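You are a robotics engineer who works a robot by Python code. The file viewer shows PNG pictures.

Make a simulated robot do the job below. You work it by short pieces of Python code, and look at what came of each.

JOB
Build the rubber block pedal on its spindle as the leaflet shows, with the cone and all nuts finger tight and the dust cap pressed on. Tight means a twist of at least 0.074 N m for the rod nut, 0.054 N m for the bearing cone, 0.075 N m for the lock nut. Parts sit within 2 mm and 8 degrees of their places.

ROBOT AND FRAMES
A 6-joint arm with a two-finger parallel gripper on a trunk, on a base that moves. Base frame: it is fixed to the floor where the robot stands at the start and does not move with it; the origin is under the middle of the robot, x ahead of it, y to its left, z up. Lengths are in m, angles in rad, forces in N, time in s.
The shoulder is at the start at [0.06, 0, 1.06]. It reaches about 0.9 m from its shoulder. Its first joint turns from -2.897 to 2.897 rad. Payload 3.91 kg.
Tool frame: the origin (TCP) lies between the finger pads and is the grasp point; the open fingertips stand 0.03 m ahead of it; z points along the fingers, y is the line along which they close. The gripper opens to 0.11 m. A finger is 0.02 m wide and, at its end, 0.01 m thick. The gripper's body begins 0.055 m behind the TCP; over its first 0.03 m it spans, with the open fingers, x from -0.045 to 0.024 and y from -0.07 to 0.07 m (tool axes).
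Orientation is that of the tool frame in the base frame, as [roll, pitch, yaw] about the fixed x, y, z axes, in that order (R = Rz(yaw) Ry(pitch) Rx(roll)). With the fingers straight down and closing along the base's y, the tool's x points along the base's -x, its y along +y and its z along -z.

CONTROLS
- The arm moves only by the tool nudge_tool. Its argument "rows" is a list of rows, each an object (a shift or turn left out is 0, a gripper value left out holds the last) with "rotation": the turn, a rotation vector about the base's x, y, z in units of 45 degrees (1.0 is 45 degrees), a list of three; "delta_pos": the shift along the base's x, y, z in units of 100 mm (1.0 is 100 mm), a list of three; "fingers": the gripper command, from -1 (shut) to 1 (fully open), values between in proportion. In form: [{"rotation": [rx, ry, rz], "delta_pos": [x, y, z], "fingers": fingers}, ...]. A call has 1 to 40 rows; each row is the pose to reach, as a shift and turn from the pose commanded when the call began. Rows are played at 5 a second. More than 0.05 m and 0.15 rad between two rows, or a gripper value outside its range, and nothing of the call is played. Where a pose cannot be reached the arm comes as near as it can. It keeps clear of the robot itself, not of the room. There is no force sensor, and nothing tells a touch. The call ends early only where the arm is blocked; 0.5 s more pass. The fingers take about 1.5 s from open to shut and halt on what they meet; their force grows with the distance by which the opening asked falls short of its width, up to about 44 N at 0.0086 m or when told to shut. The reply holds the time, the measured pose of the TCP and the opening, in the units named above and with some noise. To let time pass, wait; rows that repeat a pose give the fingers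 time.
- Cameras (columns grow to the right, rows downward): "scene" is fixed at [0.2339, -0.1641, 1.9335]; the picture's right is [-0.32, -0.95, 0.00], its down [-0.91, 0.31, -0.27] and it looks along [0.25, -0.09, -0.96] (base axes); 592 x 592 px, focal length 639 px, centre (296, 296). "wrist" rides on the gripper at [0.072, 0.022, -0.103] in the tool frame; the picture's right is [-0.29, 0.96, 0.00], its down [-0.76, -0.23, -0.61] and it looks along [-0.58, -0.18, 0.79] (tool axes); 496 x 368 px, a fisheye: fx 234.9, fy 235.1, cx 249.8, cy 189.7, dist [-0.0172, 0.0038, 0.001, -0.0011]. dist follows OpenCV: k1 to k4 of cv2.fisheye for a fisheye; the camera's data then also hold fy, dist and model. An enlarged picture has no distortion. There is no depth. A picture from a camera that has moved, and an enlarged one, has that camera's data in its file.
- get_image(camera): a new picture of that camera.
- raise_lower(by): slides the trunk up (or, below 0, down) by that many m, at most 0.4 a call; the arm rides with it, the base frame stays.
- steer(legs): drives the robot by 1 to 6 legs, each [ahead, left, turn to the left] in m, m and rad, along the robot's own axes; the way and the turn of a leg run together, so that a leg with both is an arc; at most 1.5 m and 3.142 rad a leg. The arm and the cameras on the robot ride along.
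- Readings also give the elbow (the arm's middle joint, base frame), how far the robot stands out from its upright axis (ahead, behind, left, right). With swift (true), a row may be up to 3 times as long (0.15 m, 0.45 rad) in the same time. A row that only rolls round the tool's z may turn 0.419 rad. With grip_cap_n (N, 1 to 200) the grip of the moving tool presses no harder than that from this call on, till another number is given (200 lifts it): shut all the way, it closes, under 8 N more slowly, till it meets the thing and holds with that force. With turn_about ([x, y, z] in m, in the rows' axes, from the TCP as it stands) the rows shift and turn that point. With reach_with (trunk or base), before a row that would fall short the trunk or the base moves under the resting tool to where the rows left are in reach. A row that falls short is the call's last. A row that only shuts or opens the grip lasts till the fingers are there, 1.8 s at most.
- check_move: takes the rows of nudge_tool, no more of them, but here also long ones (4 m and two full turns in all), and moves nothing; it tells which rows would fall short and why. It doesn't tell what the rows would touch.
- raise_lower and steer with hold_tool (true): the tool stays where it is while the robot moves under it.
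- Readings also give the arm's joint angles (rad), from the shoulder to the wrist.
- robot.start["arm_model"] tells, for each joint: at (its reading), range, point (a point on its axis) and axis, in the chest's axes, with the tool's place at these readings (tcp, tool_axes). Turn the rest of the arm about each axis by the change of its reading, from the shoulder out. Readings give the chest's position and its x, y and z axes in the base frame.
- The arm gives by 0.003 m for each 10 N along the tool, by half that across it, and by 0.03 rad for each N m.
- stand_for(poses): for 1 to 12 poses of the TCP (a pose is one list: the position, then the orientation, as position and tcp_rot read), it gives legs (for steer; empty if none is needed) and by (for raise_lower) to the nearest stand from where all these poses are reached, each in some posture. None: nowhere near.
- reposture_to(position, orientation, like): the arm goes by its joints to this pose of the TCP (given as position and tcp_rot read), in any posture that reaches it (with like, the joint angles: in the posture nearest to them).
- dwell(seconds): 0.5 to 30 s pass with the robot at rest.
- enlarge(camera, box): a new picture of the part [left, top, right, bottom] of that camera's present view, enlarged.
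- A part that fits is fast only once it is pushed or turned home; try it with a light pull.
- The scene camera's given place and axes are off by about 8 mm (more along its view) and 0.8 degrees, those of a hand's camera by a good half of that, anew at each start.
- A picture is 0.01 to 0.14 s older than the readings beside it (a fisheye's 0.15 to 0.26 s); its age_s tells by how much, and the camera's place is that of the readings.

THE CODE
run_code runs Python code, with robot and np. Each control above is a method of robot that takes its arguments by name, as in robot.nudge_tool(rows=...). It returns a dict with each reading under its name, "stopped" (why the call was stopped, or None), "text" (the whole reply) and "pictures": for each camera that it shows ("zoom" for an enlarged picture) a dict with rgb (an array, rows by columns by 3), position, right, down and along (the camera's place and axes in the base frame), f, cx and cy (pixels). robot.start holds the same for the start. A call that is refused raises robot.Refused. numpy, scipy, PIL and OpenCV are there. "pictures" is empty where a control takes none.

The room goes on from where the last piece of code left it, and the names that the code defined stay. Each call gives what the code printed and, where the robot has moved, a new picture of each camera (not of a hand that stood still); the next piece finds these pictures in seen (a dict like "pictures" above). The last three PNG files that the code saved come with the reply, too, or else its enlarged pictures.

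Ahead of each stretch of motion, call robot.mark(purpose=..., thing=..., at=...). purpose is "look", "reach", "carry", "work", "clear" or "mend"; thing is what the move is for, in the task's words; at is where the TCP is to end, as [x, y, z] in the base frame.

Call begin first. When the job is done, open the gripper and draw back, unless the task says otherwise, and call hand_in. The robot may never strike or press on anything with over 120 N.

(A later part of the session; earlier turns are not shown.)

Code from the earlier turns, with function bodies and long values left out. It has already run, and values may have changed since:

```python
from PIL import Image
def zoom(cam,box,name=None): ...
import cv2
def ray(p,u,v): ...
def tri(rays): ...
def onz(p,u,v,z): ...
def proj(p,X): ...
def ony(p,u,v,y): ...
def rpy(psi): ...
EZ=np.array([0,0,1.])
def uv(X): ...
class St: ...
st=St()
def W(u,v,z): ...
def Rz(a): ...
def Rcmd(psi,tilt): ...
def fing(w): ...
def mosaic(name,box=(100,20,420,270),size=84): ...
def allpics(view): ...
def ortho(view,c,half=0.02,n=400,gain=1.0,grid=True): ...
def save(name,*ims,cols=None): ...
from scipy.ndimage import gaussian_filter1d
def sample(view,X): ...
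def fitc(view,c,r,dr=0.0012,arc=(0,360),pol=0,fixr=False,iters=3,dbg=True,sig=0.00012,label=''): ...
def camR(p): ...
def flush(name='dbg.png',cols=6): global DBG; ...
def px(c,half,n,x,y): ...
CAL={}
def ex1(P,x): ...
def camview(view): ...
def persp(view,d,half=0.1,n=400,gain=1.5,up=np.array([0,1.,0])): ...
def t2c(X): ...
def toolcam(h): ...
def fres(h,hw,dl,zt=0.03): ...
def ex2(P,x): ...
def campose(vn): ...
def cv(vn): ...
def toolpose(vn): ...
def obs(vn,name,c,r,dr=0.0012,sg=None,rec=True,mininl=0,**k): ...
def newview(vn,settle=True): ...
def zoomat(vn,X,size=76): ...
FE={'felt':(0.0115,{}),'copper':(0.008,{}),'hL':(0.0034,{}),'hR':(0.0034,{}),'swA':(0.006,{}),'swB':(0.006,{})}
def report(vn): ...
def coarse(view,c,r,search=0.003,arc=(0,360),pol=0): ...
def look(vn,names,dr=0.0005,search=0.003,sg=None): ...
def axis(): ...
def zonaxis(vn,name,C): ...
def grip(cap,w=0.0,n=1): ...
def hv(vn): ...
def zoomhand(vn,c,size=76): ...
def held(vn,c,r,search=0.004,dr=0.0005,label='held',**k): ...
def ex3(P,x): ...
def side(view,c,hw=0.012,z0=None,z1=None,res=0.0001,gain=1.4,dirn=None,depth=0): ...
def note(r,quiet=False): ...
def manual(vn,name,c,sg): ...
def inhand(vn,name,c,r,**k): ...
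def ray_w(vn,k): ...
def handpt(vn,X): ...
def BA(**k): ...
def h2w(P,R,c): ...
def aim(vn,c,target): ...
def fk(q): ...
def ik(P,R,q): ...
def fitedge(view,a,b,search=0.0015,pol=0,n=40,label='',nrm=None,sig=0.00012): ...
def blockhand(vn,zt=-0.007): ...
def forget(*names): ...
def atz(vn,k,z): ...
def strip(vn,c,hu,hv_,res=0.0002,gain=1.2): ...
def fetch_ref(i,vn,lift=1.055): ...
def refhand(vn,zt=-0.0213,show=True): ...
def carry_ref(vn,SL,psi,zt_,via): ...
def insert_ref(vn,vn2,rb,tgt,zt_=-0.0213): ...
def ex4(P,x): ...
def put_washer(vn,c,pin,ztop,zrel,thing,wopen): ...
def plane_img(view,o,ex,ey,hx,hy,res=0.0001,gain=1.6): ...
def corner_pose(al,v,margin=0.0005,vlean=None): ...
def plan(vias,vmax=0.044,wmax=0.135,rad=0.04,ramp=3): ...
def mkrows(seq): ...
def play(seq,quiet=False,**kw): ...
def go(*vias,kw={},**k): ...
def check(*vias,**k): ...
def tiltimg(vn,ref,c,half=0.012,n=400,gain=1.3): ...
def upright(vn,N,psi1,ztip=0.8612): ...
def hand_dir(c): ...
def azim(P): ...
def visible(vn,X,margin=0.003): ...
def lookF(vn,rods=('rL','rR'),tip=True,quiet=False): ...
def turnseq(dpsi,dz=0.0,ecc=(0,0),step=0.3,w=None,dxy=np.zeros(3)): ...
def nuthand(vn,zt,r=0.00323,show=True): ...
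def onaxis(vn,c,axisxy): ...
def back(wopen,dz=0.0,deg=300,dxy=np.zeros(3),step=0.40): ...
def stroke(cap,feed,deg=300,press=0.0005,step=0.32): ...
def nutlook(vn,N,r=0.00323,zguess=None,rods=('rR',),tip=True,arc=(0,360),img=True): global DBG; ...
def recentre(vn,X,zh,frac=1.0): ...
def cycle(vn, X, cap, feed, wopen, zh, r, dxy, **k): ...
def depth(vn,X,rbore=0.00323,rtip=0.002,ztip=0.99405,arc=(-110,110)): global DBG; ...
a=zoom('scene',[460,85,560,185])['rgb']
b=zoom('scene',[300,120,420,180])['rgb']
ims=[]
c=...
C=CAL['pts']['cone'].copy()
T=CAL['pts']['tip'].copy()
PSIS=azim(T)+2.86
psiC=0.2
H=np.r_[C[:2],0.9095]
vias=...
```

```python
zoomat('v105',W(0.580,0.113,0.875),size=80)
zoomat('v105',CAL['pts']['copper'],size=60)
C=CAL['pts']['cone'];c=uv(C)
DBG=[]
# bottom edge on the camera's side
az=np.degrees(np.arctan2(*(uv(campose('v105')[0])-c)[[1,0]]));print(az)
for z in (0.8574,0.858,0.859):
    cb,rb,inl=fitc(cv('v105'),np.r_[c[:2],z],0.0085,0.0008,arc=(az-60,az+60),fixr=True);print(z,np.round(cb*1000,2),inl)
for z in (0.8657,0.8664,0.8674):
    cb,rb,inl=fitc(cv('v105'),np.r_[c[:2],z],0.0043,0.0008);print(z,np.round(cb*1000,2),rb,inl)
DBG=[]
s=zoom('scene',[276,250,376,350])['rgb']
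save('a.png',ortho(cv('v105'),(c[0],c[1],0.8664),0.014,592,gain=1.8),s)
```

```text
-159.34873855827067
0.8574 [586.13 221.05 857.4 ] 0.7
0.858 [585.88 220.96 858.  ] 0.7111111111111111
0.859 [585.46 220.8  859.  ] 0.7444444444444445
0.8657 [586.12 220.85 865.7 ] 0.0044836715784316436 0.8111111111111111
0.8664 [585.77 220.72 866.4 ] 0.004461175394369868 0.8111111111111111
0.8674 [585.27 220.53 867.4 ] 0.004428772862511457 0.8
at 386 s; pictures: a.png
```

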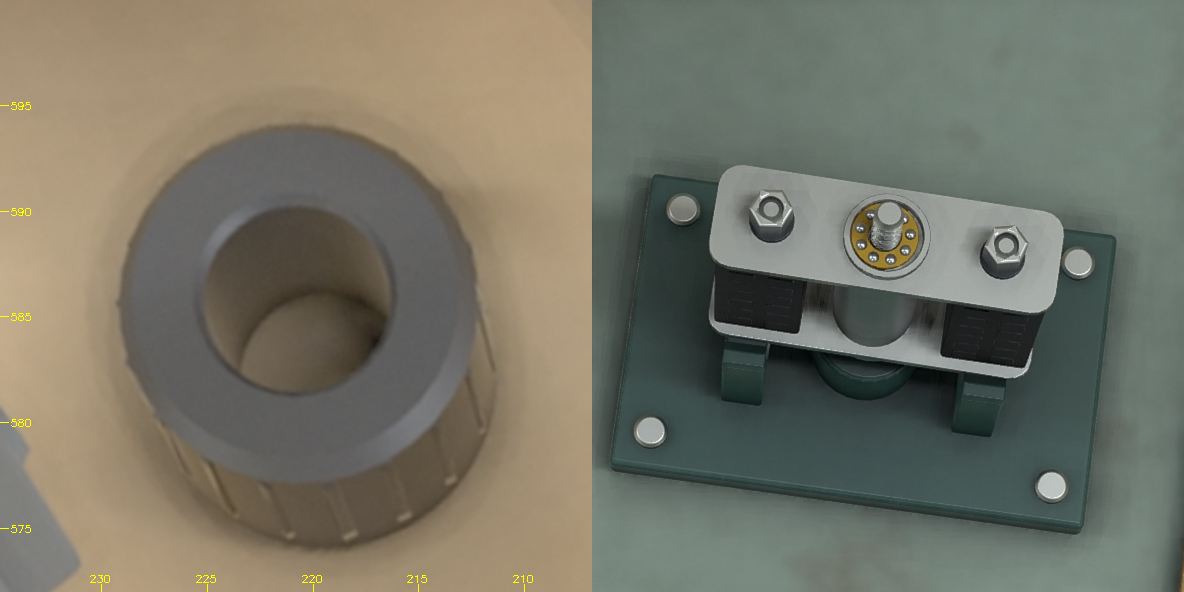

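```python
C=CAL['pts']['cone'].copy()
t=aim('v105',(-0.00025,0,-0.0247),C);print(np.round(uv(t)*1000,2))
go((t+0.008*EZ,None,0.024),(t,None,0.024),vmax=0.008,rad=0.002,ramp=2)
grip(8)
newview('v106')
zoomhand('v106',(0,0,-0.024),size=76)
DBG=[]
c1,r1=held('v106',(0,0,-0.024),0.00445,search=0.002,dr=0.0005,label='bore')
c2,r2=held('v106',(0,0,-0.0247),0.0085,search=0.002,dr=0.0004,label='outer',arc=(-50,50),fixr=True)
save('a.png',ortho(hv('v106'),(0,0,-0.024),0.014,400,gain=1.8),*[cv2.resize(d,(400,400)) for d in DBG]);DBG=[]
```

```text
[586.71 221.   890.3 ]
t 387.3 cmd uvz [0.5867 0.221  0.8903] psi-TH 38.3 err mm [-0.4 -0.5  1.1] rot mrad [-1.4  2.7 -2.4] w 0.0235 q7 -0.119 trunk 0.09
t 388.3 cmd uvz [0.5867 0.221  0.8903] psi-TH 38.3 err mm [-0.3 -0.4  1.4] rot mrad [-0.5 -0.4 -2.4] w 0.0163 q7 -0.115 trunk 0.09
t 388.8 cmd uvz [0.5867 0.221  0.8903] psi-TH 38.3 err mm [-0.3 -0.5  1.4] rot mrad [-0.5 -0.4 -2.4] w 0.0163 q7 -0.115 trunk 0.09
bore [ -0.41   0.37 -24.  ] D 8.94 inl 0.64
outer [ -0.33   0.24 -24.7 ] D 17.00 inl 0.76
at 389 s; pictures: scene, wrist, a.png
```

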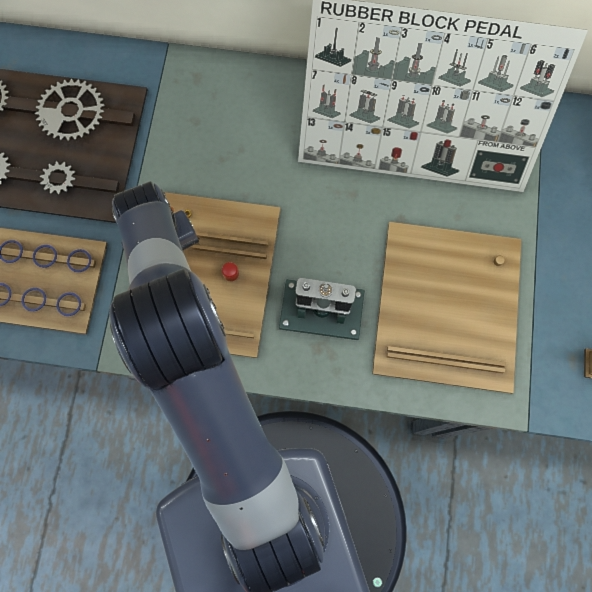

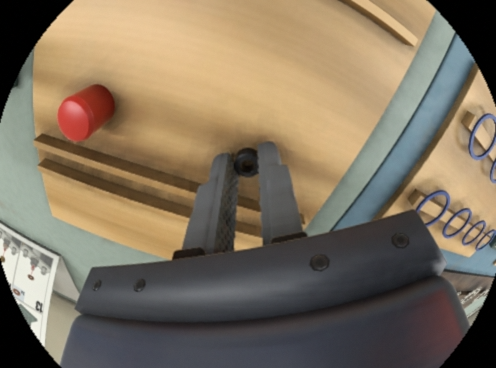

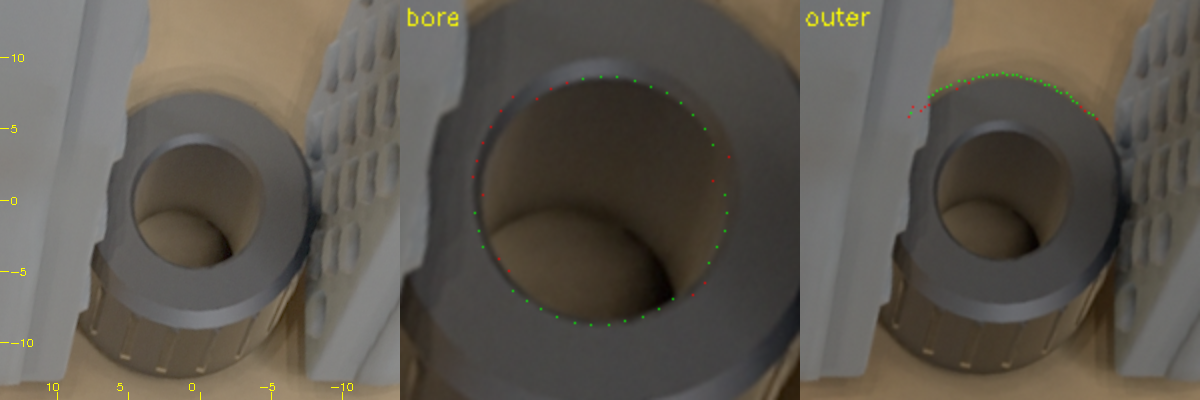

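```python
zoomat('v106',W(0.580,0.113,0.875),size=90)
T=CAL['pts']['tip'].copy()
vias=[(np.r_[st.P[:2],0.97],st.psi+0.25,None),(W(0.566,0.09,1.066),st.psi+1.45,None),(np.r_[T[:2],1.066],PSIS,None),(np.r_[T[:2],1.051],PSIS,None)]
print(check(*vias,rad=[0.04,0.06,0.012]))
robot.mark(purpose='carry',thing='bearing cone',at=[float(x) for x in np.r_[T[:2],1.036]])
go(*vias,rad=[0.04,0.06,0.012])
newview('v107');DBG=[]
lookF('v107',rods=(),tip=False)
zoomhand('v107',(0,0,-0.028),size=76)
c1,r1=held('v107',(0,0,-0.025),0.00445,search=0.002,dr=0.0005,label='bore')
c2,r2=held('v107',(0,0,-0.0257),0.0085,search=0.002,dr=0.0004,label='outer',arc=(-50,50),fixr=True)
print('tip in hand',np.round(handpt('v107',T)*1000,2))
save('a.png',ortho(hv('v107'),(0,0,-0.025),0.02,500,gain=1.5),ortho(cv('v107'),uv(T),0.02,500,gain=1.2));flush('b.png')
```

```text
every row is in reach
t 393.7 cmd uvz [ 0.5409 -0.0538  1.051 ] psi-TH 160.4 err mm [-0.2 -1.8  1.4] rot mrad [-3.8 -2.9 -4.5] w 0.0163 q7 -2.854 trunk 0.09
t 394.2 cmd uvz [ 0.5409 -0.0538  1.051 ] psi-TH 160.4 err mm [-0.1 -1.8  1.3] rot mrad [-3.8 -2.9 -4.5] w 0.0163 q7 -2.854 trunk 0.09
v107 bFL [574.18   6.28 864.59] D 7.94 inl 0.88 
v107 bFR [ 575.42 -111.62  864.53] D 7.82 inl 0.89 
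v107 bNR [ 507.65 -112.37  864.54] D 7.99 inl 0.89 
v107 true [ 540.38  -54.82 1051.35] true-cmd [-0.49 -1.03  0.35] true-read [-0.36  0.72 -0.95] rot-cmd [-2.6  3.  -4.1]
bore [  0.52  -0.01 -25.  ] D 9.42 inl 0.83
outer [  0.35  -0.05 -25.7 ] D 17.00 inl 0.89
tip in hand [ -0.19  -1.29 -44.28]
at 394 s; pictures: scene, wrist, a.png, b.png
```

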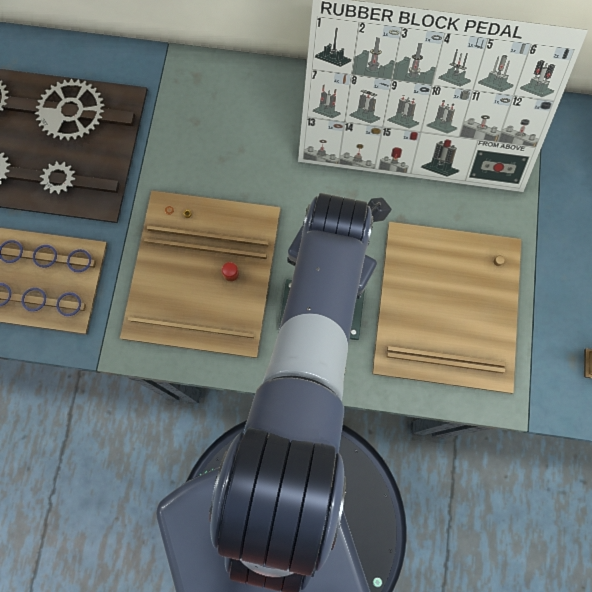

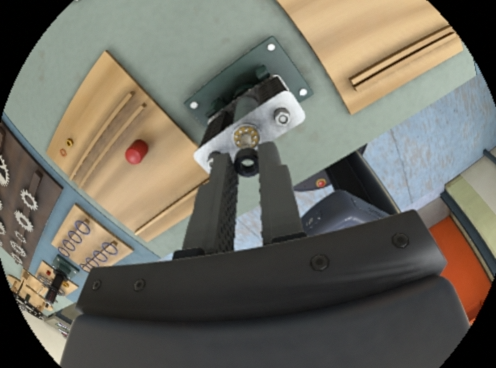

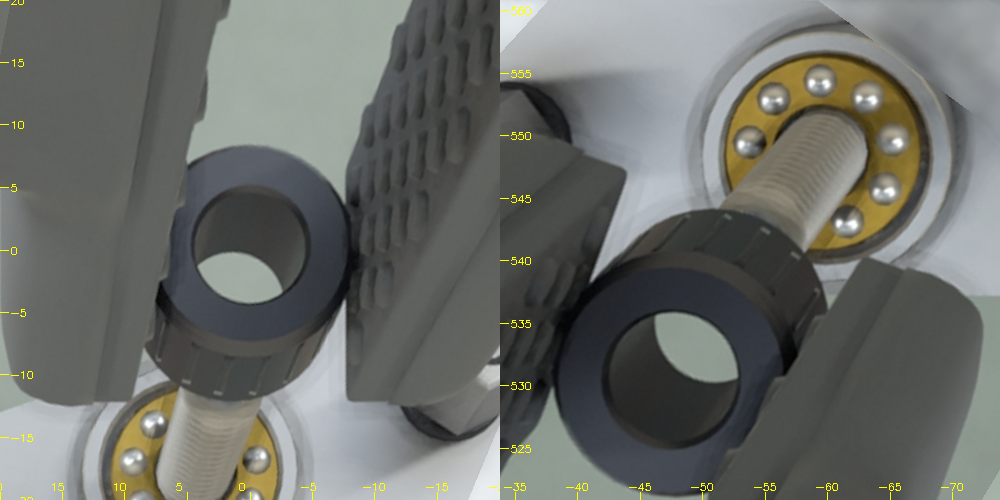

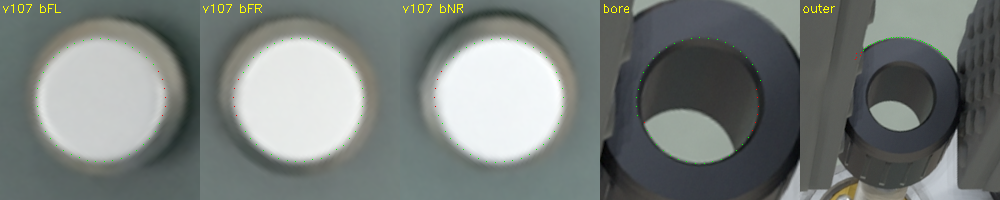

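```python
T=CAL['pts']['tip'].copy()
put_washer('v107',(0.0003,0.0,-0.0338),T,1.0071,1.0018,'',0)
def conelook(vn,zh,img=True,rb=0.0047):
    global DBG
    newview(vn);DBG=[]
    lookF(vn,rods=(),tip=False)
    zoomhand(vn,(0,0,zh-0.002),size=76);DBG=[]
    c1,r1=held(vn,(0,0,zh),rb,search=0.002,dr=0.0005,label='bore')
    c2,r2=held(vn,(c1[0],c1[1],zh-0.0007),0.0085,search=0.001,dr=0.0004,label='outer',arc=(-50,50),fixr=True)
    print('tip in hand',np.round(handpt(vn,CAL['pts']['tip'])*1000,2))
    X=onaxis(vn,c1,CAL['pts']['tip']);print('top on axis',np.round(uv(X)*1000,2),'hand',np.round(handpt(vn,X)*1000,2))
    if img: save('a.png',ortho(hv(vn),(0,0,zh),0.016,400,gain=1.6),*[cv2.resize(d,(400,400)) for d in DBG])
    DBG=[];return X
X=conelook('v108',-0.025)
```

```text
t 395.9 cmd uvz [ 0.5417 -0.0528  1.0352] psi-TH 160.4 err mm [ 1.2  0.9 -0.2] rot mrad [-3.8 -2.9 -4.5] w 0.0163 q7 -2.848 trunk 0.09
t 396.4 cmd uvz [ 0.5417 -0.0528  1.0352] psi-TH 160.4 err mm [ 1.1  0.9 -0.4] rot mrad [-3.1 -1.  -4.5] w 0.0163 q7 -2.848 trunk 0.09
v108 bFL [573.41   6.62 864.59] D 7.97 inl 0.89 
v108 bFR [ 574.83 -111.59  864.54] D 7.83 inl 0.90 
v108 bNR [ 506.95 -112.38  864.55] D 8.01 inl 0.91 
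v108 true [ 540.92  -53.21 1034.68] true-cmd [-0.81 -0.44 -0.57] true-read [-1.89 -1.29 -0.12] rot-cmd [-3.3  0.7 -4.5]
bore [  0.54  -0.07 -25.  ] D 9.52 inl 0.80
outer [  0.4   -0.04 -25.7 ] D 17.00 inl 0.88
tip in hand [ -0.12   0.46 -27.6 ]
top on axis [ 541.05  -53.52 1010.96] hand [ -0.21   0.17 -23.72]
at 396 s; pictures: scene, wrist, a.png
```

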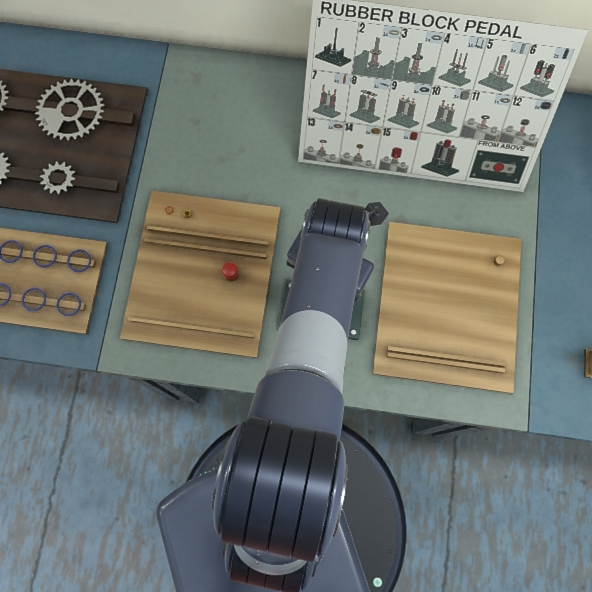

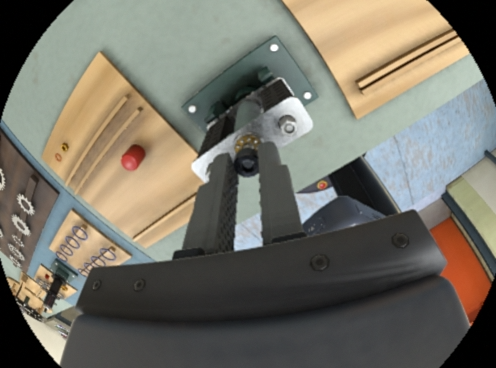

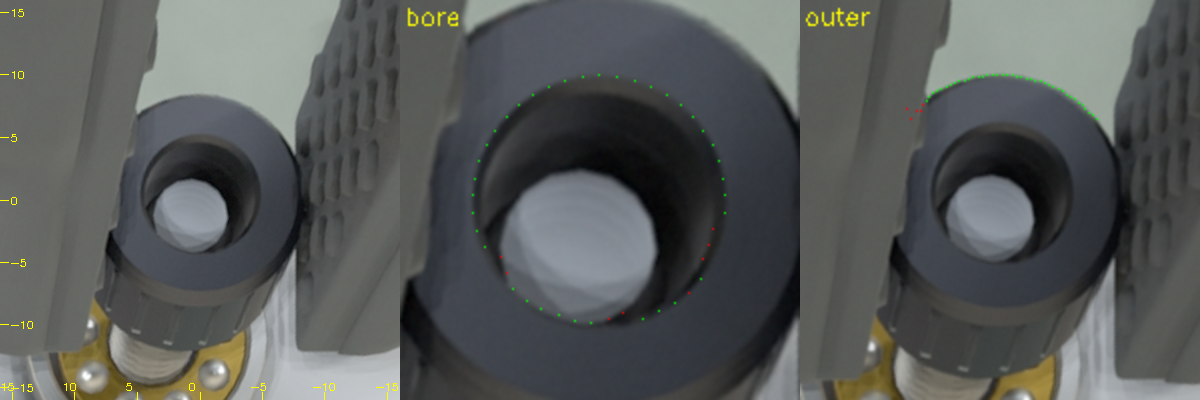

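```python
t=st.P+hand_dir((-0.0002,0.0003,0))-0.004*EZ
go((t,None,None),vmax=0.002,ramp=1.5)
X=conelook('v109',-0.025)
```

```text
t 397.4 cmd uvz [ 0.5418 -0.0531  1.0312] psi-TH 160.4 err mm [-0.1 -0.   0.5] rot mrad [-3.1 -1.  -4.5] w 0.0163 q7 -2.848 trunk 0.09
t 397.9 cmd uvz [ 0.5418 -0.0531  1.0312] psi-TH 160.4 err mm [-0.1 -0.   0.4] rot mrad [-3.1 -1.  -4.5] w 0.0163 q7 -2.848 trunk 0.09
v109 bFL [572.16   5.27 864.61] D 7.91 inl 0.87 
v109 bFR [ 573.62 -112.39  864.56] D 7.79 inl 0.90 
v109 bNR [ 506.01 -113.24  864.56] D 7.98 inl 0.91 
v109 true [ 541.18  -53.12 1031.35] true-cmd [-0.64 -0.    0.1 ] true-read [-0.57  0.   -0.25] rot-cmd [-3.5  1.9 -4. ]
bore [  0.55  -0.07 -25.  ] D 9.47 inl 0.79
outer [  0.4   -0.04 -25.7 ] D 17.00 inl 0.88
tip in hand [  0.09   0.63 -24.26]
top on axis [ 541.15  -53.35 1007.4 ] hand [ -0.07   0.12 -23.95]
at 398 s; pictures: scene, wrist, a.png
```

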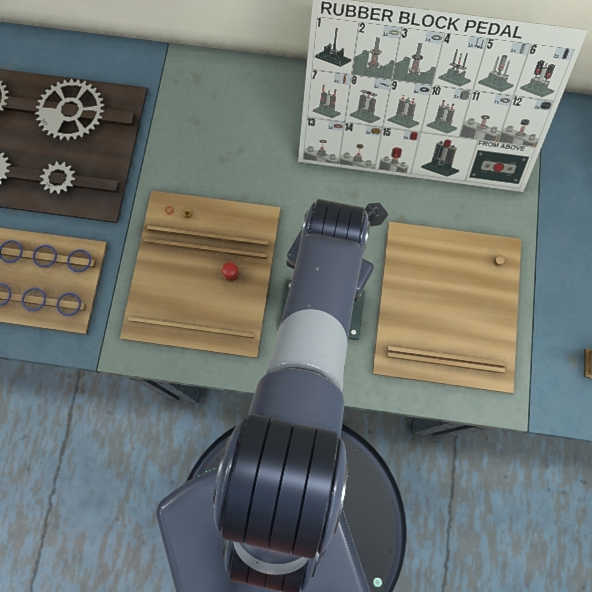

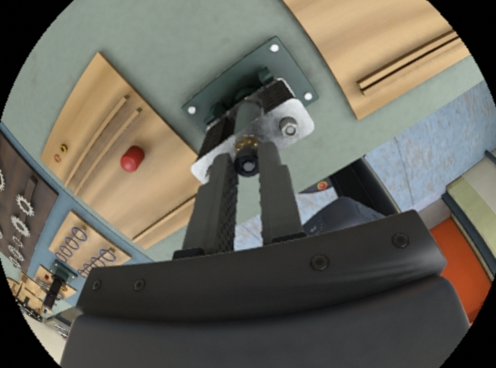

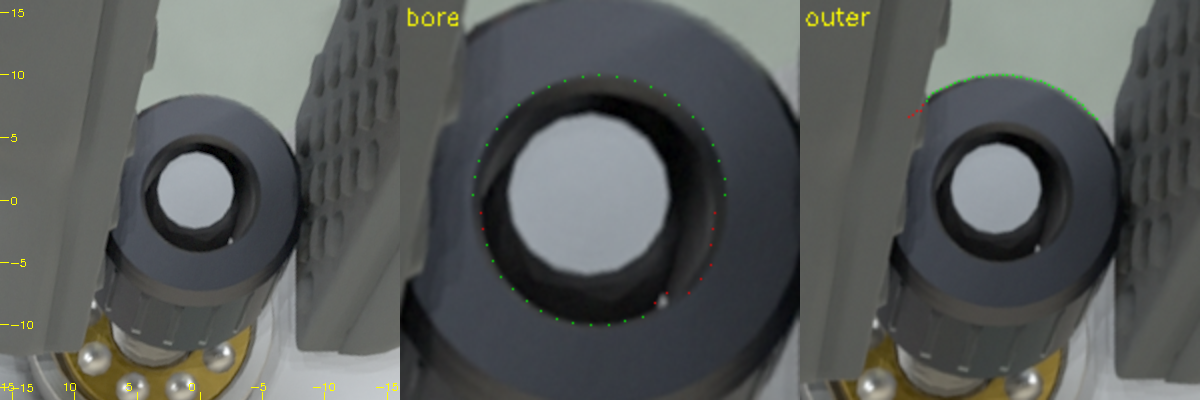

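```python
t=st.P+hand_dir((0.0,0.0003,0))-0.004*EZ
go((t,None,None),vmax=0.002,ramp=1.5)
def conelook(vn,zh,img=True,rb=0.0047):
    global DBG
    newview(vn);DBG=[]
    lookF(vn,rods=(),tip=True)
    zoomhand(vn,(0,0,zh-0.002),size=76);DBG=[]
    c2,r2=held(vn,(0,0,zh-0.0007),0.0085,search=0.002,dr=0.0004,label='outer',arc=(-50,50),fixr=True)
    c1,r1=held(vn,(c2[0],c2[1],zh),rb,search=0.0006,dr=0.0003,label='bore',fixr=True,arc=(60,300))
    print('tip in hand',np.round(handpt(vn,CAL['pts']['tip'])*1000,2))
    X=onaxis(vn,c1,CAL['pts']['tip']);print('top on axis',np.round(uv(X)*1000,2),'hand',np.round(handpt(vn,X)*1000,2))
    if img: save('a.png',ortho(hv(vn),(0,0,zh),0.016,400,gain=1.6),*[cv2.resize(d,(400,400)) for d in DBG])
    DBG=[];return X
X=conelook('v110',-0.025)
```

```text
t 398.9 cmd uvz [ 0.5417 -0.0534  1.0272] psi-TH 160.4 err mm [-0.4 -0.5  0.8] rot mrad [-3.1 -1.  -4.5] w 0.0163 q7 -2.85 trunk 0.09
t 399.4 cmd uvz [ 0.5417 -0.0534  1.0272] psi-TH 160.4 err mm [-0.4 -0.5  0.9] rot mrad [-3.1 -1.  -4.5] w 0.0163 q7 -2.85 trunk 0.09
v110 bFL [575.18   4.66 864.62] D 7.92 inl 0.89 
v110 bFR [ 576.5  -112.98  864.57] D 7.78 inl 0.88 
v110 bNR [ 508.78 -113.71  864.56] D 7.99 inl 0.92 
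v110 tip [ 540.71  -53.67 1007.06] D 5.92 inl 1.00 
v110 true [ 541.13  -53.68 1027.36] true-cmd [-0.58 -0.28  0.11] true-read [-0.21  0.21 -0.74] rot-cmd [-2.5  1.2 -4.6]
outer [  0.3   -0.07 -25.7 ] D 17.00 inl 0.89
bore [  0.53   0.05 -25.  ] D 9.40 inl 0.73
tip in hand [  0.24   0.13 -20.29]
top on axis [ 540.83  -53.79 1002.86] hand [  0.24   0.14 -24.51]
at 399 s; pictures: scene, wrist, a.png
```

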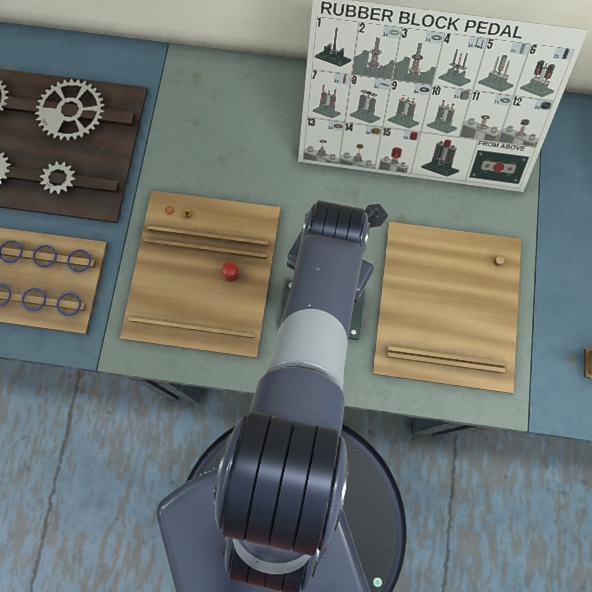

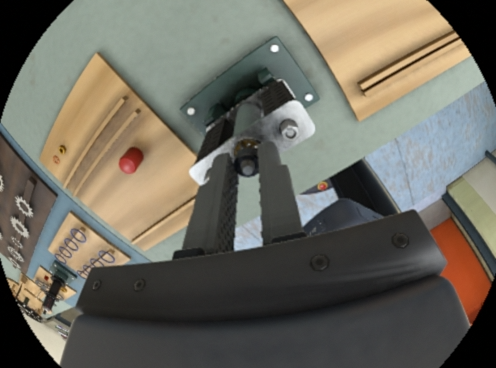

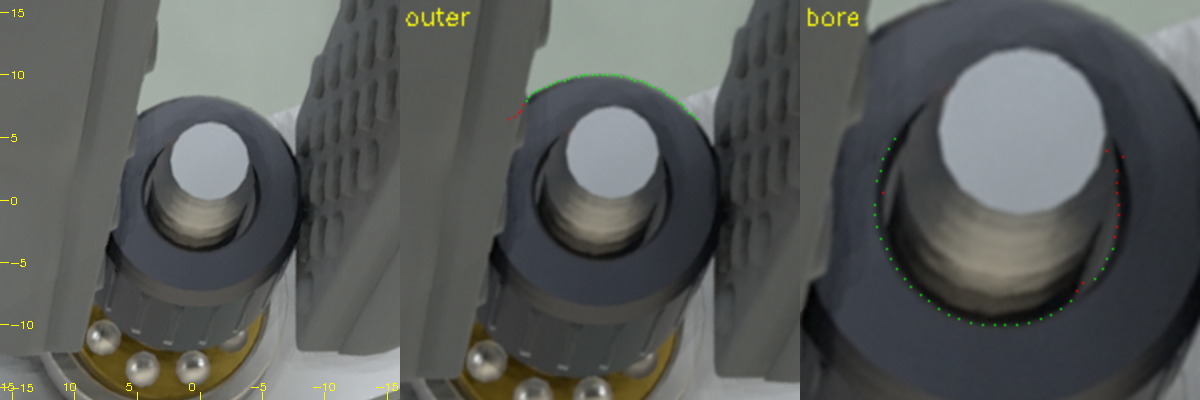

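```python
t=st.P-0.004*EZ
go((t,None,None),vmax=0.002,ramp=1.5)
X=conelook('v111',-0.025)
```

```text
t 400.3 cmd uvz [ 0.5417 -0.0534  1.0232] psi-TH 160.4 err mm [-0.1  0.   2.8] rot mrad [-1.2 -1.7 -4.5] w 0.0162 q7 -2.85 trunk 0.09
t 400.8 cmd uvz [ 0.5417 -0.0534  1.0232] psi-TH 160.4 err mm [-0.1  0.   2.8] rot mrad [-3.1 -1.  -3.5] w 0.0162 q7 -2.85 trunk 0.09
v111 bFL [574.7    6.14 864.6 ] D 7.96 inl 0.86 
v111 bFR [ 575.88 -112.3   864.55] D 7.85 inl 0.89 
v111 bNR [ 507.87 -112.99  864.54] D 8.04 inl 0.90 
v111 tip [ 540.71  -53.73 1007.07] D 5.94 inl 1.00 
v111 true [ 541.06  -53.62 1025.04] true-cmd [-0.66 -0.22  1.79] true-read [-0.6  -0.23 -0.96] rot-cmd [-2.1  1.7 -3.9]
outer [  0.53   0.04 -25.7 ] D 17.00 inl 0.87
bore [  1.5   -0.12 -25.  ] D 9.40 inl 0.61
tip in hand [  0.13   0.17 -17.96]
top on axis [ 540.76  -53.89 1002.27] hand [  0.17   0.3  -22.77]
at 401 s; pictures: scene, wrist, a.png
```

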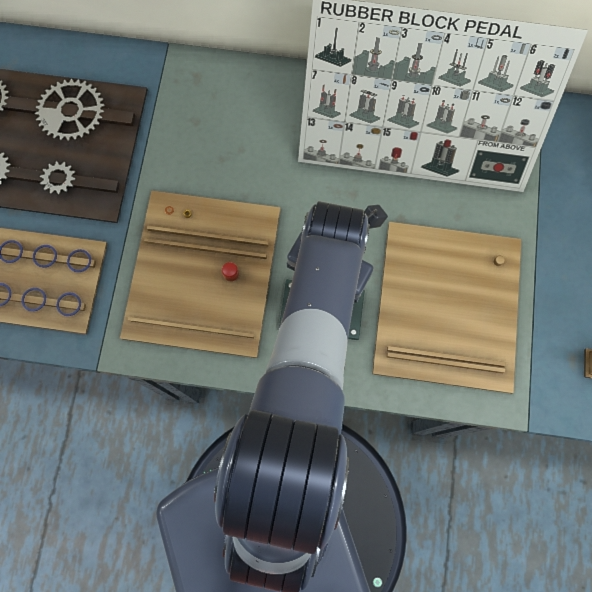

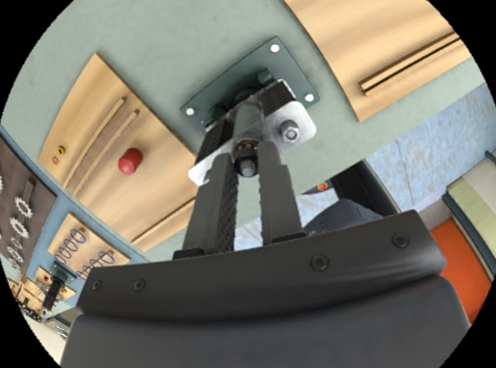

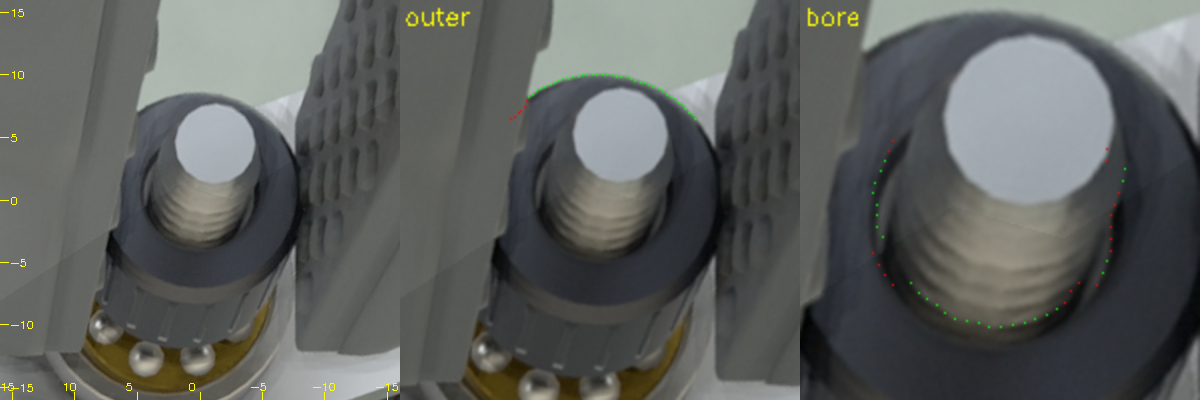

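```python
zoomat('v111',W(0.5406,-0.078,0.995),size=76);zoomat('v111',W(0.541,-0.028,0.995),size=76)
im=ortho(cv('v111'),(0.54075,-0.0538,0.995),0.042,840,gain=1.5)
def draw(im,c,half,n,X,col):
    q=uv(X);cv2.circle(im,(int(n/2-(q[1]-c[1])/half*n/2),int(n/2-(q[0]-c[0])/half*n/2)),2,col,-1)
P,R=toolpose('v111')
for sgn in(1,-1):
    for uu in np.linspace(-0.010,0.010,11):
        for vv in (0.0082,0.0194):
            draw(im,(0.54075,-0.0538),0.042,840,h2w(P,R,(uu,sgn*vv,-0.030)),(0,255,0))
for cc in [(0.541,-0.0232),(0.5406,-0.0851)]:
    for a in np.linspace(0,2*np.pi,24): draw(im,(0.54075,-0.0538),0.042,840,W(cc[0]+0.0058*np.cos(a),cc[1]+0.0058*np.sin(a),0.995),(255,0,0))
save('a.png',im)
```

```text
at 401 s; pictures: a.png
```

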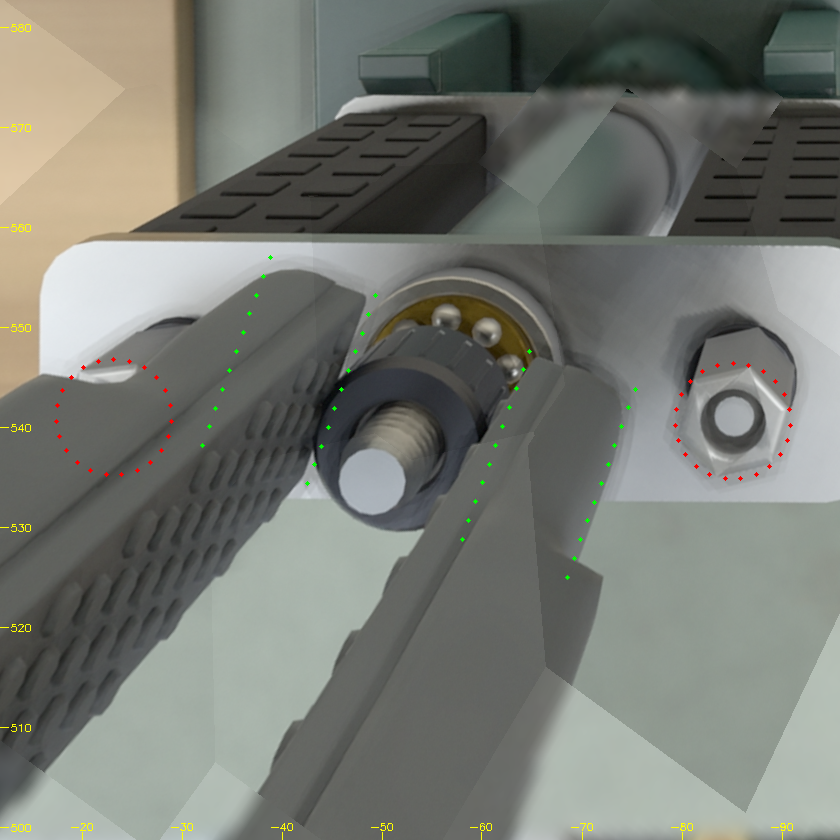

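```python
robot.mark(purpose='work',thing='bearing cone',at=[float(x) for x in np.r_[st.P[:2],1.019]])
z0=st.P[2]
r=play(turnseq(-np.radians(330),0.0,ecc=(0.0004,0.0001),step=0.3),grip_cap_n=10)
newview('v112');DBG=[];lookF('v112',rods=(),tip=True)
zoomhand('v112',(0,0,-0.026),size=76);DBG=[]
c2,r2=held('v112',(0,0,-0.0257),0.0085,search=0.002,dr=0.0004,label='outer',arc=(-50,50),fixr=True)
print('tip in hand',np.round(handpt('v112',CAL['pts']['tip'])*1000,2))
X=onaxis('v112',c2,CAL['pts']['tip']);print('shoulder on axis',np.round(uv(X)*1000,2))
X1=onaxis('v111',(0.00053,0.00004,-0.0257),CAL['pts']['tip']);print('before',np.round(uv(X1)*1000,2))
save('a.png',ortho(hv('v111'),(0,0,-0.025),0.016,500,gain=1.8),ortho(hv('v112'),(0,0,-0.025),0.016,500,gain=1.8));DBG=[]
```

```text
t 405.5 cmd uvz [ 0.5417 -0.0532  1.0232] psi-TH -169.6 err mm [ 1.  -0.5  1.6] rot mrad [-2.7  0.5  1.9] w 0.0161 q7 2.901 trunk 0.09
t 406.0 cmd uvz [ 0.5417 -0.0532  1.0232] psi-TH -169.6 err mm [ 1.1 -0.6  1.6] rot mrad [ 1.6  0.3 -1.1] w 0.0161 q7 2.901 trunk 0.09
v112 bFL [573.51   5.7  864.6 ] D 8.01 inl 0.94 
v112 bFR [ 575.1  -112.06  864.56] D 7.81 inl 0.96 
v112 tip [ 540.81  -53.73 1007.08] D 5.96 inl 0.86 
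v112 true [ 541.15  -53.69 1023.76] true-cmd [-0.53 -0.5   0.51] true-read [-1.58  0.06 -1.04] rot-cmd [ 2.   4.5 -2.8]
outer [  0.83  -0.09 -25.7 ] D 17.00 inl 0.90
tip in hand [  0.26   0.07 -16.68]
shoulder on axis [540.84 -53.77 999.09]
before [ 540.83  -53.78 1000.02]
at 406 s; pictures: scene, wrist, a.png
```

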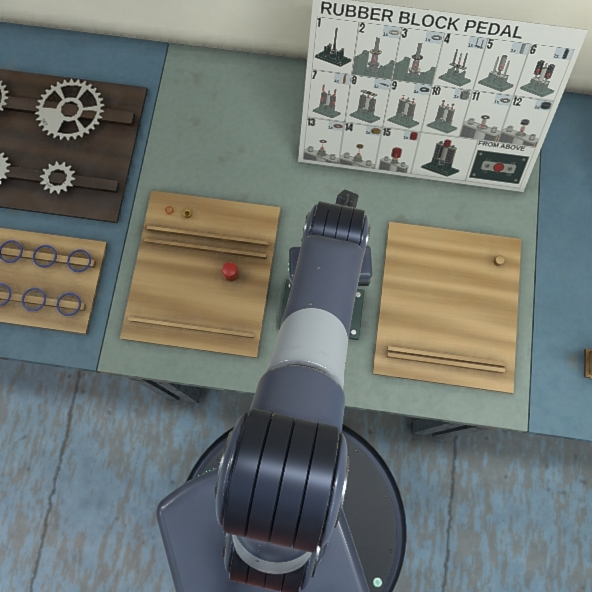

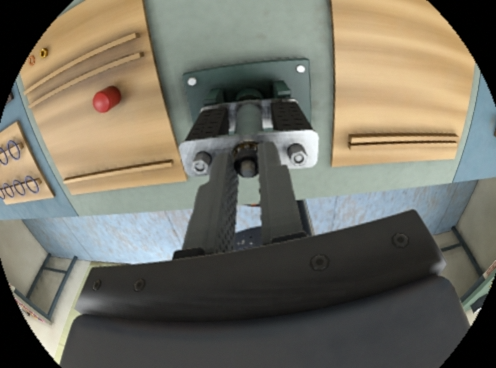

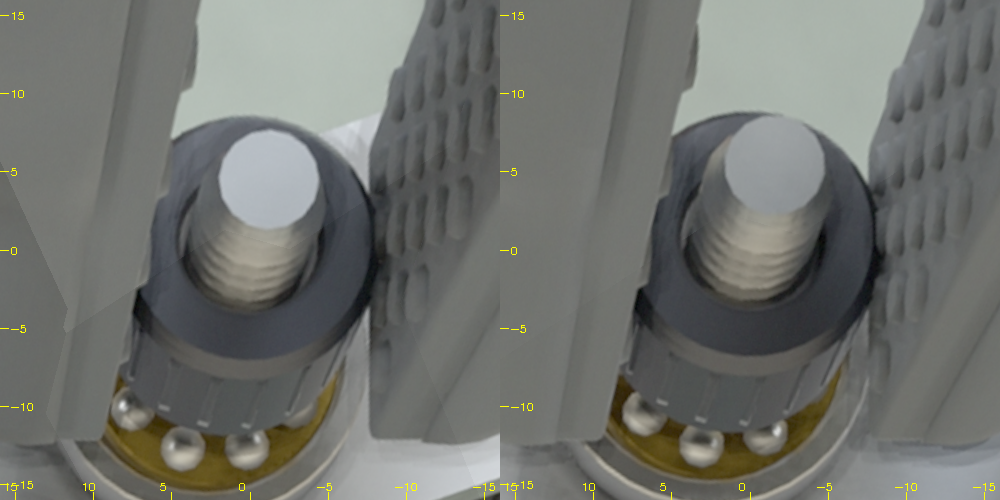

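```python
HIST=[]
def conemeas(vn,zh=-0.0247):
    global DBG
    newview(vn,settle=False) if False else newview(vn)
    DBG=[];lookF(vn,rods=(),tip=True)
    zoomhand(vn,(0,0,zh-0.001),size=76);DBG=[]
    c2,r2=held(vn,(0,0,zh),0.0085,search=0.002,dr=0.0004,label='outer',arc=(-55,55),fixr=True)
    X=onaxis(vn,c2,CAL['pts']['tip']);hp=handpt(vn,X);print('>> shoulder on axis',np.round(uv(X)*1000,2),'in hand',np.round(hp*1000,2),'axis in hand',np.round(handpt(vn,np.r_[CAL['pts']['tip'][:2],X[2]])*1000,2))
    DBG=[];HIST.append((vn,X[2]));return X,hp
dxy=hand_dir((0.0004,0.0001,0))
back(0.021,dz=0.0005,dxy=dxy)
stroke(10,0.00085,press=0.0004)
X,hp=conemeas('v113')
back(0.021,dz=0.0004)
stroke(10,0.00085,press=0.0004)
X,hp=conemeas('v114')
save('a.png',*[ortho(hv(v),(0,0,-0.025),0.016,400,gain=1.8) for v in('v112','v113','v114')])
```

```text
t 414.9 cmd uvz [ 0.5413 -0.0534  1.0225] psi-TH -169.6 err mm [0.7 0.8 1.4] rot mrad [ 4.3 -3.3 -0.1] w 0.0155 q7 2.899 trunk 0.09
t 415.4 cmd uvz [ 0.5413 -0.0534  1.0225] psi-TH -169.6 err mm [0.7 0.7 1.4] rot mrad [ 5.9 -1.  -5.1] w 0.0155 q7 2.902 trunk 0.09
v113 bFL [574.29   5.14 864.6 ] D 8.03 inl 0.97 
v113 bFR [ 575.89 -113.06  864.55] D 7.85 inl 0.94 
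v113 tip [ 540.67  -53.72 1007.08] D 5.93 inl 0.94 
v113 true [ 540.23  -53.89 1022.02] true-cmd [-1.07 -0.53 -0.48] true-read [-1.82 -1.26 -1.88] rot-cmd [ 4.8  1.7 -6.8]
outer [  0.01  -0.06 -24.7 ] D 17.00 inl 0.60
>> shoulder on axis [540.84 -53.81 998.41] in hand [ -0.63   0.14 -23.61] axis in hand [ -0.64   0.11 -23.61]
t 424.5 cmd uvz [ 0.5413 -0.0534  1.0216] psi-TH -169.6 err mm [1.1 0.9 1.9] rot mrad [ 3.2  2.6 -7.1] w 0.0161 q7 2.904 trunk 0.09
t 425.0 cmd uvz [ 0.5413 -0.0534  1.0216] psi-TH -169.6 err mm [1.1 0.9 1.9] rot mrad [ 3.4  1.6 -4.1] w 0.0161 q7 2.904 trunk 0.09
v114 bFL [573.41   5.94 864.6 ] D 8.03 inl 0.94 
v114 bFR [ 574.89 -112.05  864.55] D 7.82 inl 0.94 
v114 tip [ 540.55  -53.75 1007.09] D 5.93 inl 0.93 
v114 true [ 540.53  -53.77 1021.53] true-cmd [-0.78 -0.41 -0.12] true-read [-1.89 -1.32 -1.97] rot-cmd [ 2.   5.7 -7. ]
outer [ -0.01   0.   -24.7 ] D 17.00 inl 0.67
>> shoulder on axis [540.83 -53.78 997.52] in hand [ -0.42   0.14 -24.  ] axis in hand [ -0.42   0.12 -24.  ]
at 425 s; pictures: scene, wrist, a.png
```

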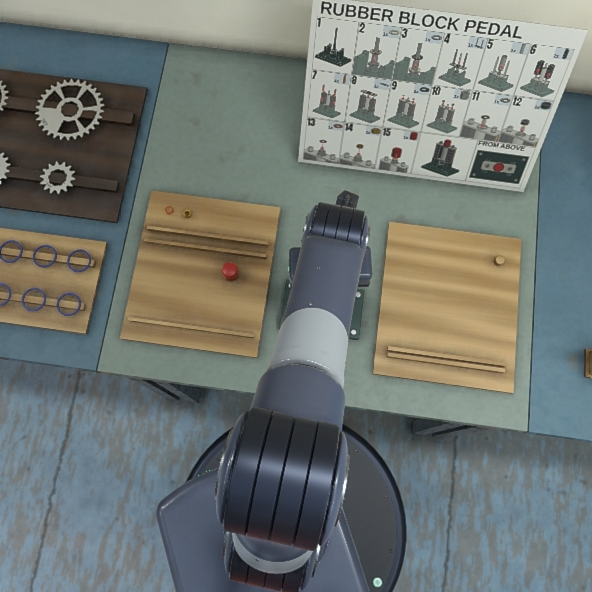

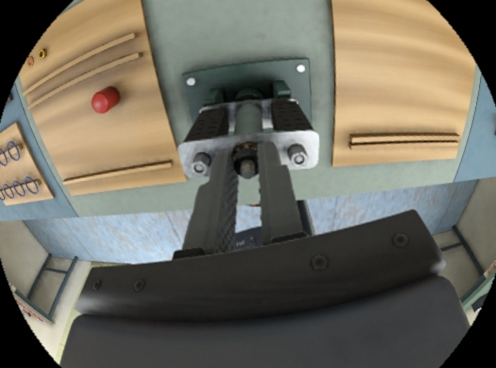

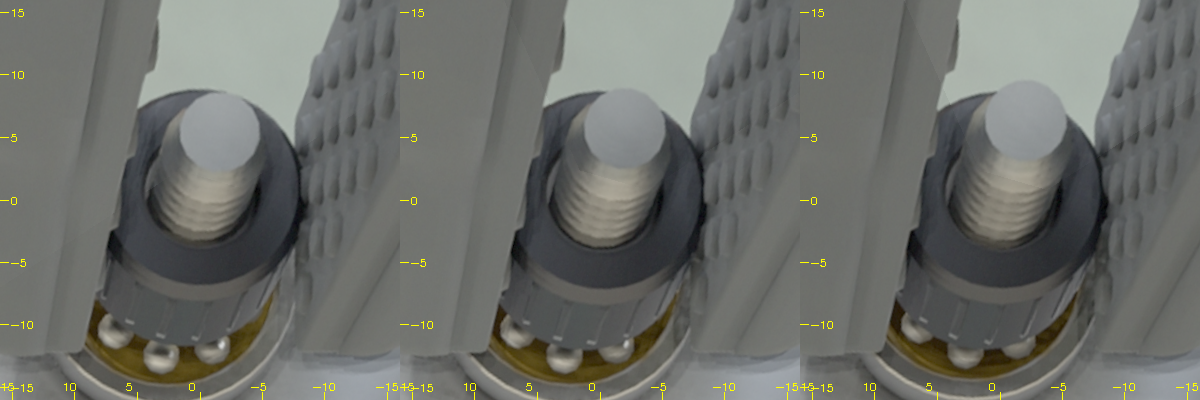

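```python
def conez(vn,zh):
    global DBG
    T=CAL['pts']['tip'];P,R=toolpose(vn);out=[]
    c0=handpt(vn,np.r_[T[:2],h2w(P,R,(0,0,zh))[2]])
    for r,dz,arc,lab in [(0.0085,0,(130,250),'shoulder'),(0.0077,0.0008,(130,250),'topedge'),(0.0085,-0.0083,(150,235),'bottom')]:
        best=None
        # scan along the axis for the strongest edge
        zs=np.arange(-0.0012,0.0012,0.00003)+h2w(P,R,c0)[2]+dz
        az=np.radians(np.linspace(*arc,60));D=np.array([h2w(P,R,(np.cos(a),np.sin(a),0))-P for a in az]);D[:,2]=0
        X=np.r_[T[:2],0][None,None]+r*D[:,None,:]+zs[None,:,None]*EZ
        im=sample(cv(vn),X);g=np.linalg.norm(gaussian_filter1d(gaussian_filter1d(im,1.5,axis=0),4,axis=1,order=1),axis=2)
        m=np.sqrt(g).mean(0);m[:5]=0;m[-5:]=0;out.append(zs[m.argmax()]*1000)
    print(vn,'shoulder %.2f  top edge %.2f  bottom %.2f'%tuple(out));return out
for v,zh in [('v111',-0.025),('v112',-0.0247),('v113',-0.0237),('v114',-0.024)]: conez(v,zh)
def conemeas(vn,zh=-0.024):
    global DBG
    newview(vn);DBG=[];lookF(vn,rods=(),tip=True)
    zoomhand(vn,(0,0,zh-0.002),size=76);DBG=[]
    print('axis in hand',np.round(handpt(vn,np.r_[CAL['pts']['tip'][:2],0.997])*1000,2))
    return conez(vn,zh)
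back(0.021,dz=0.0004)
stroke(10,0.00083,press=0.0004)
o=conemeas('v115')
back(0.021,dz=0.0004)
stroke(10,0.00083,press=0.0004)
o=conemeas('v116')
save('a.png',*[ortho(hv(v),(-0.002,0,-0.025),0.016,400,gain=1.8) for v in('v114','v115','v116')])
```

```text
v111 shoulder 1000.25  top edge 1001.05  bottom 992.73
v112 shoulder 999.19  top edge 1000.02  bottom 991.73
v113 shoulder 998.50  top edge 999.36  bottom 990.98
v114 shoulder 997.74  top edge 998.51  bottom 990.19
t 433.6 cmd uvz [ 0.5413 -0.0534  1.0208] psi-TH -169.6 err mm [-0.2  0.8 -0.8] rot mrad [-0.3  4.  -0.1] w 0.0153 q7 2.902 trunk 0.09
t 434.1 cmd uvz [ 0.5413 -0.0534  1.0208] psi-TH -169.6 err mm [-0.2  0.8 -0.8] rot mrad [-0.2  4.   5.9] w 0.0153 q7 2.901 trunk 0.09
v115 bFL [574.15   5.7  864.6 ] D 8.05 inl 0.92 
v115 bFR [ 575.64 -112.41  864.55] D 7.85 inl 0.94 
v115 tip [ 540.64  -53.81 1007.1 ] D 5.93 inl 0.94 
v115 true [ 540.55  -53.63 1020.26] true-cmd [-0.76 -0.27 -0.56] true-read [-0.57 -1.09  0.26] rot-cmd [-1.5  5.8  2. ]
axis in hand [ -0.39   0.18 -23.25]
v115 shoulder 996.80  top edge 997.63  bottom 988.95
t 443.0 cmd uvz [ 0.5413 -0.0534  1.02  ] psi-TH -169.6 err mm [ 1.2 -0.   0.5] rot mrad [-2.7  0.5 -0.1] w 0.0163 q7 2.904 trunk 0.09
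t 443.5 cmd uvz [ 0.5413 -0.0534  1.02  ] psi-TH -169.6 err mm [ 1.3 -0.1  0.5] rot mrad [-2.7  0.5  1.9] w 0.0163 q7 2.904 trunk 0.09
v116 bFL [573.66   7.12 864.6 ] D 8.03 inl 0.96 
v116 bFR [ 574.98 -111.03  864.55] D 7.84 inl 0.94 
v116 tip [ 540.67  -53.41 1007.11] D 5.93 inl 0.91 
v116 true [ 540.18  -53.65 1019.79] true-cmd [-1.13 -0.29 -0.19] true-read [-2.42 -0.17 -0.71] rot-cmd [-1.7  3.1 -1.2]
axis in hand [ -0.69   0.19 -22.79]
v116 shoulder 996.18  top edge 997.01  bottom 988.51
at 444 s; pictures: scene, wrist, a.png
```

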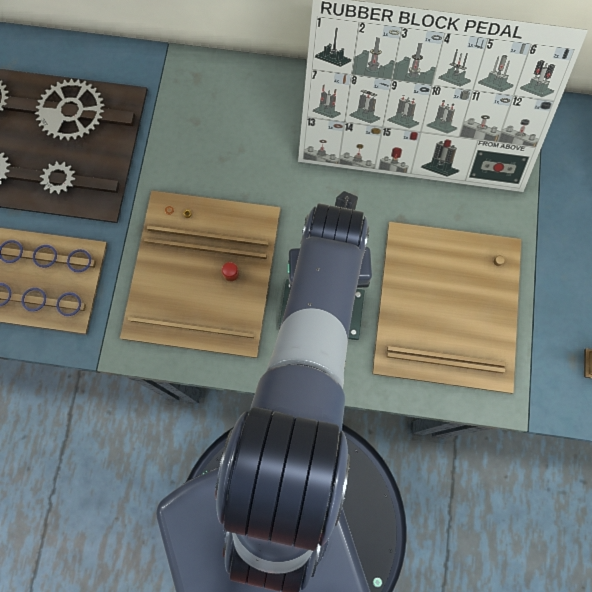

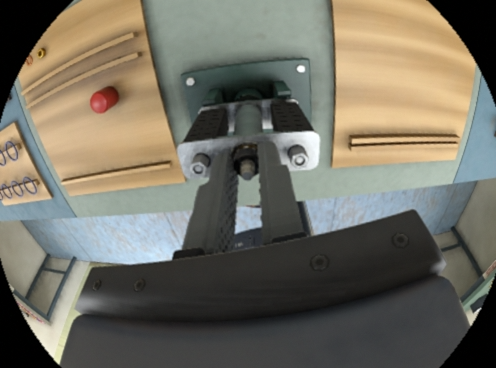

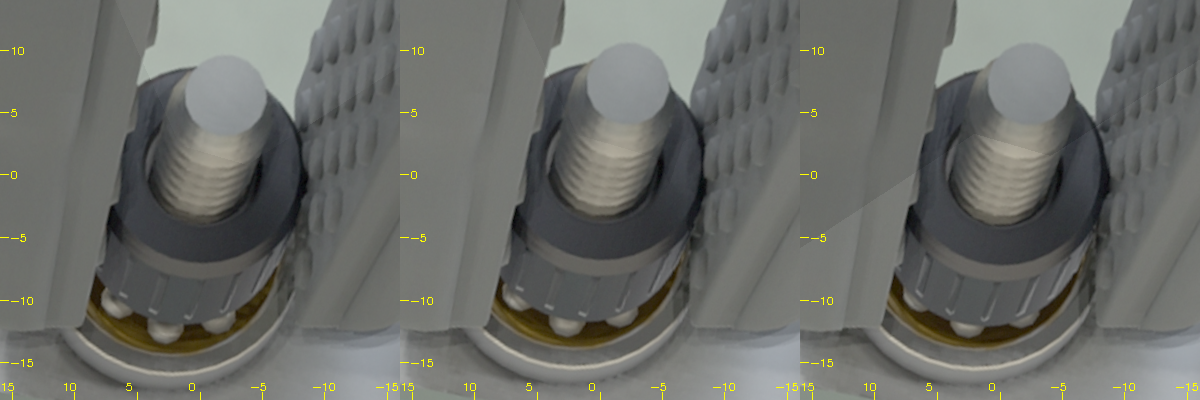

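```python
back(0.021,dz=0.0008)
stroke(14,0.0007,press=0.0003)
o=conemeas('v117')
save('a.png',*[ortho(hv(v),(-0.002,0,-0.025),0.016,400,gain=1.8) for v in('v115','v116','v117')])
```

```text
t 452.2 cmd uvz [ 0.5413 -0.0534  1.0198] psi-TH -169.6 err mm [-1.1  0.1 -0.6] rot mrad [-5.7 -0.  -0.1] w 0.0159 q7 2.911 trunk 0.09
t 452.7 cmd uvz [ 0.5413 -0.0534  1.0198] psi-TH -169.6 err mm [-1.1  0.1 -0.6] rot mrad [-6.   1.9 -0.1] w 0.0158 q7 2.909 trunk 0.09
v117 bFL [574.36   5.84 864.61] D 8.08 inl 0.87 
v117 bFR [ 575.83 -112.97  864.56] D 7.88 inl 0.96 
v117 tip [ 540.77  -53.75 1007.13] D 5.94 inl 0.90 
v117 true [ 540.45  -53.55 1019.86] true-cmd [-0.86 -0.19  0.07] true-read [ 0.23 -0.33  0.66] rot-cmd [-5.7  5.4 -1. ]
axis in hand [ -0.48   0.16 -22.86]
v117 shoulder 996.16  top edge 996.99  bottom 988.55
at 453 s; pictures: scene, wrist, a.png
```

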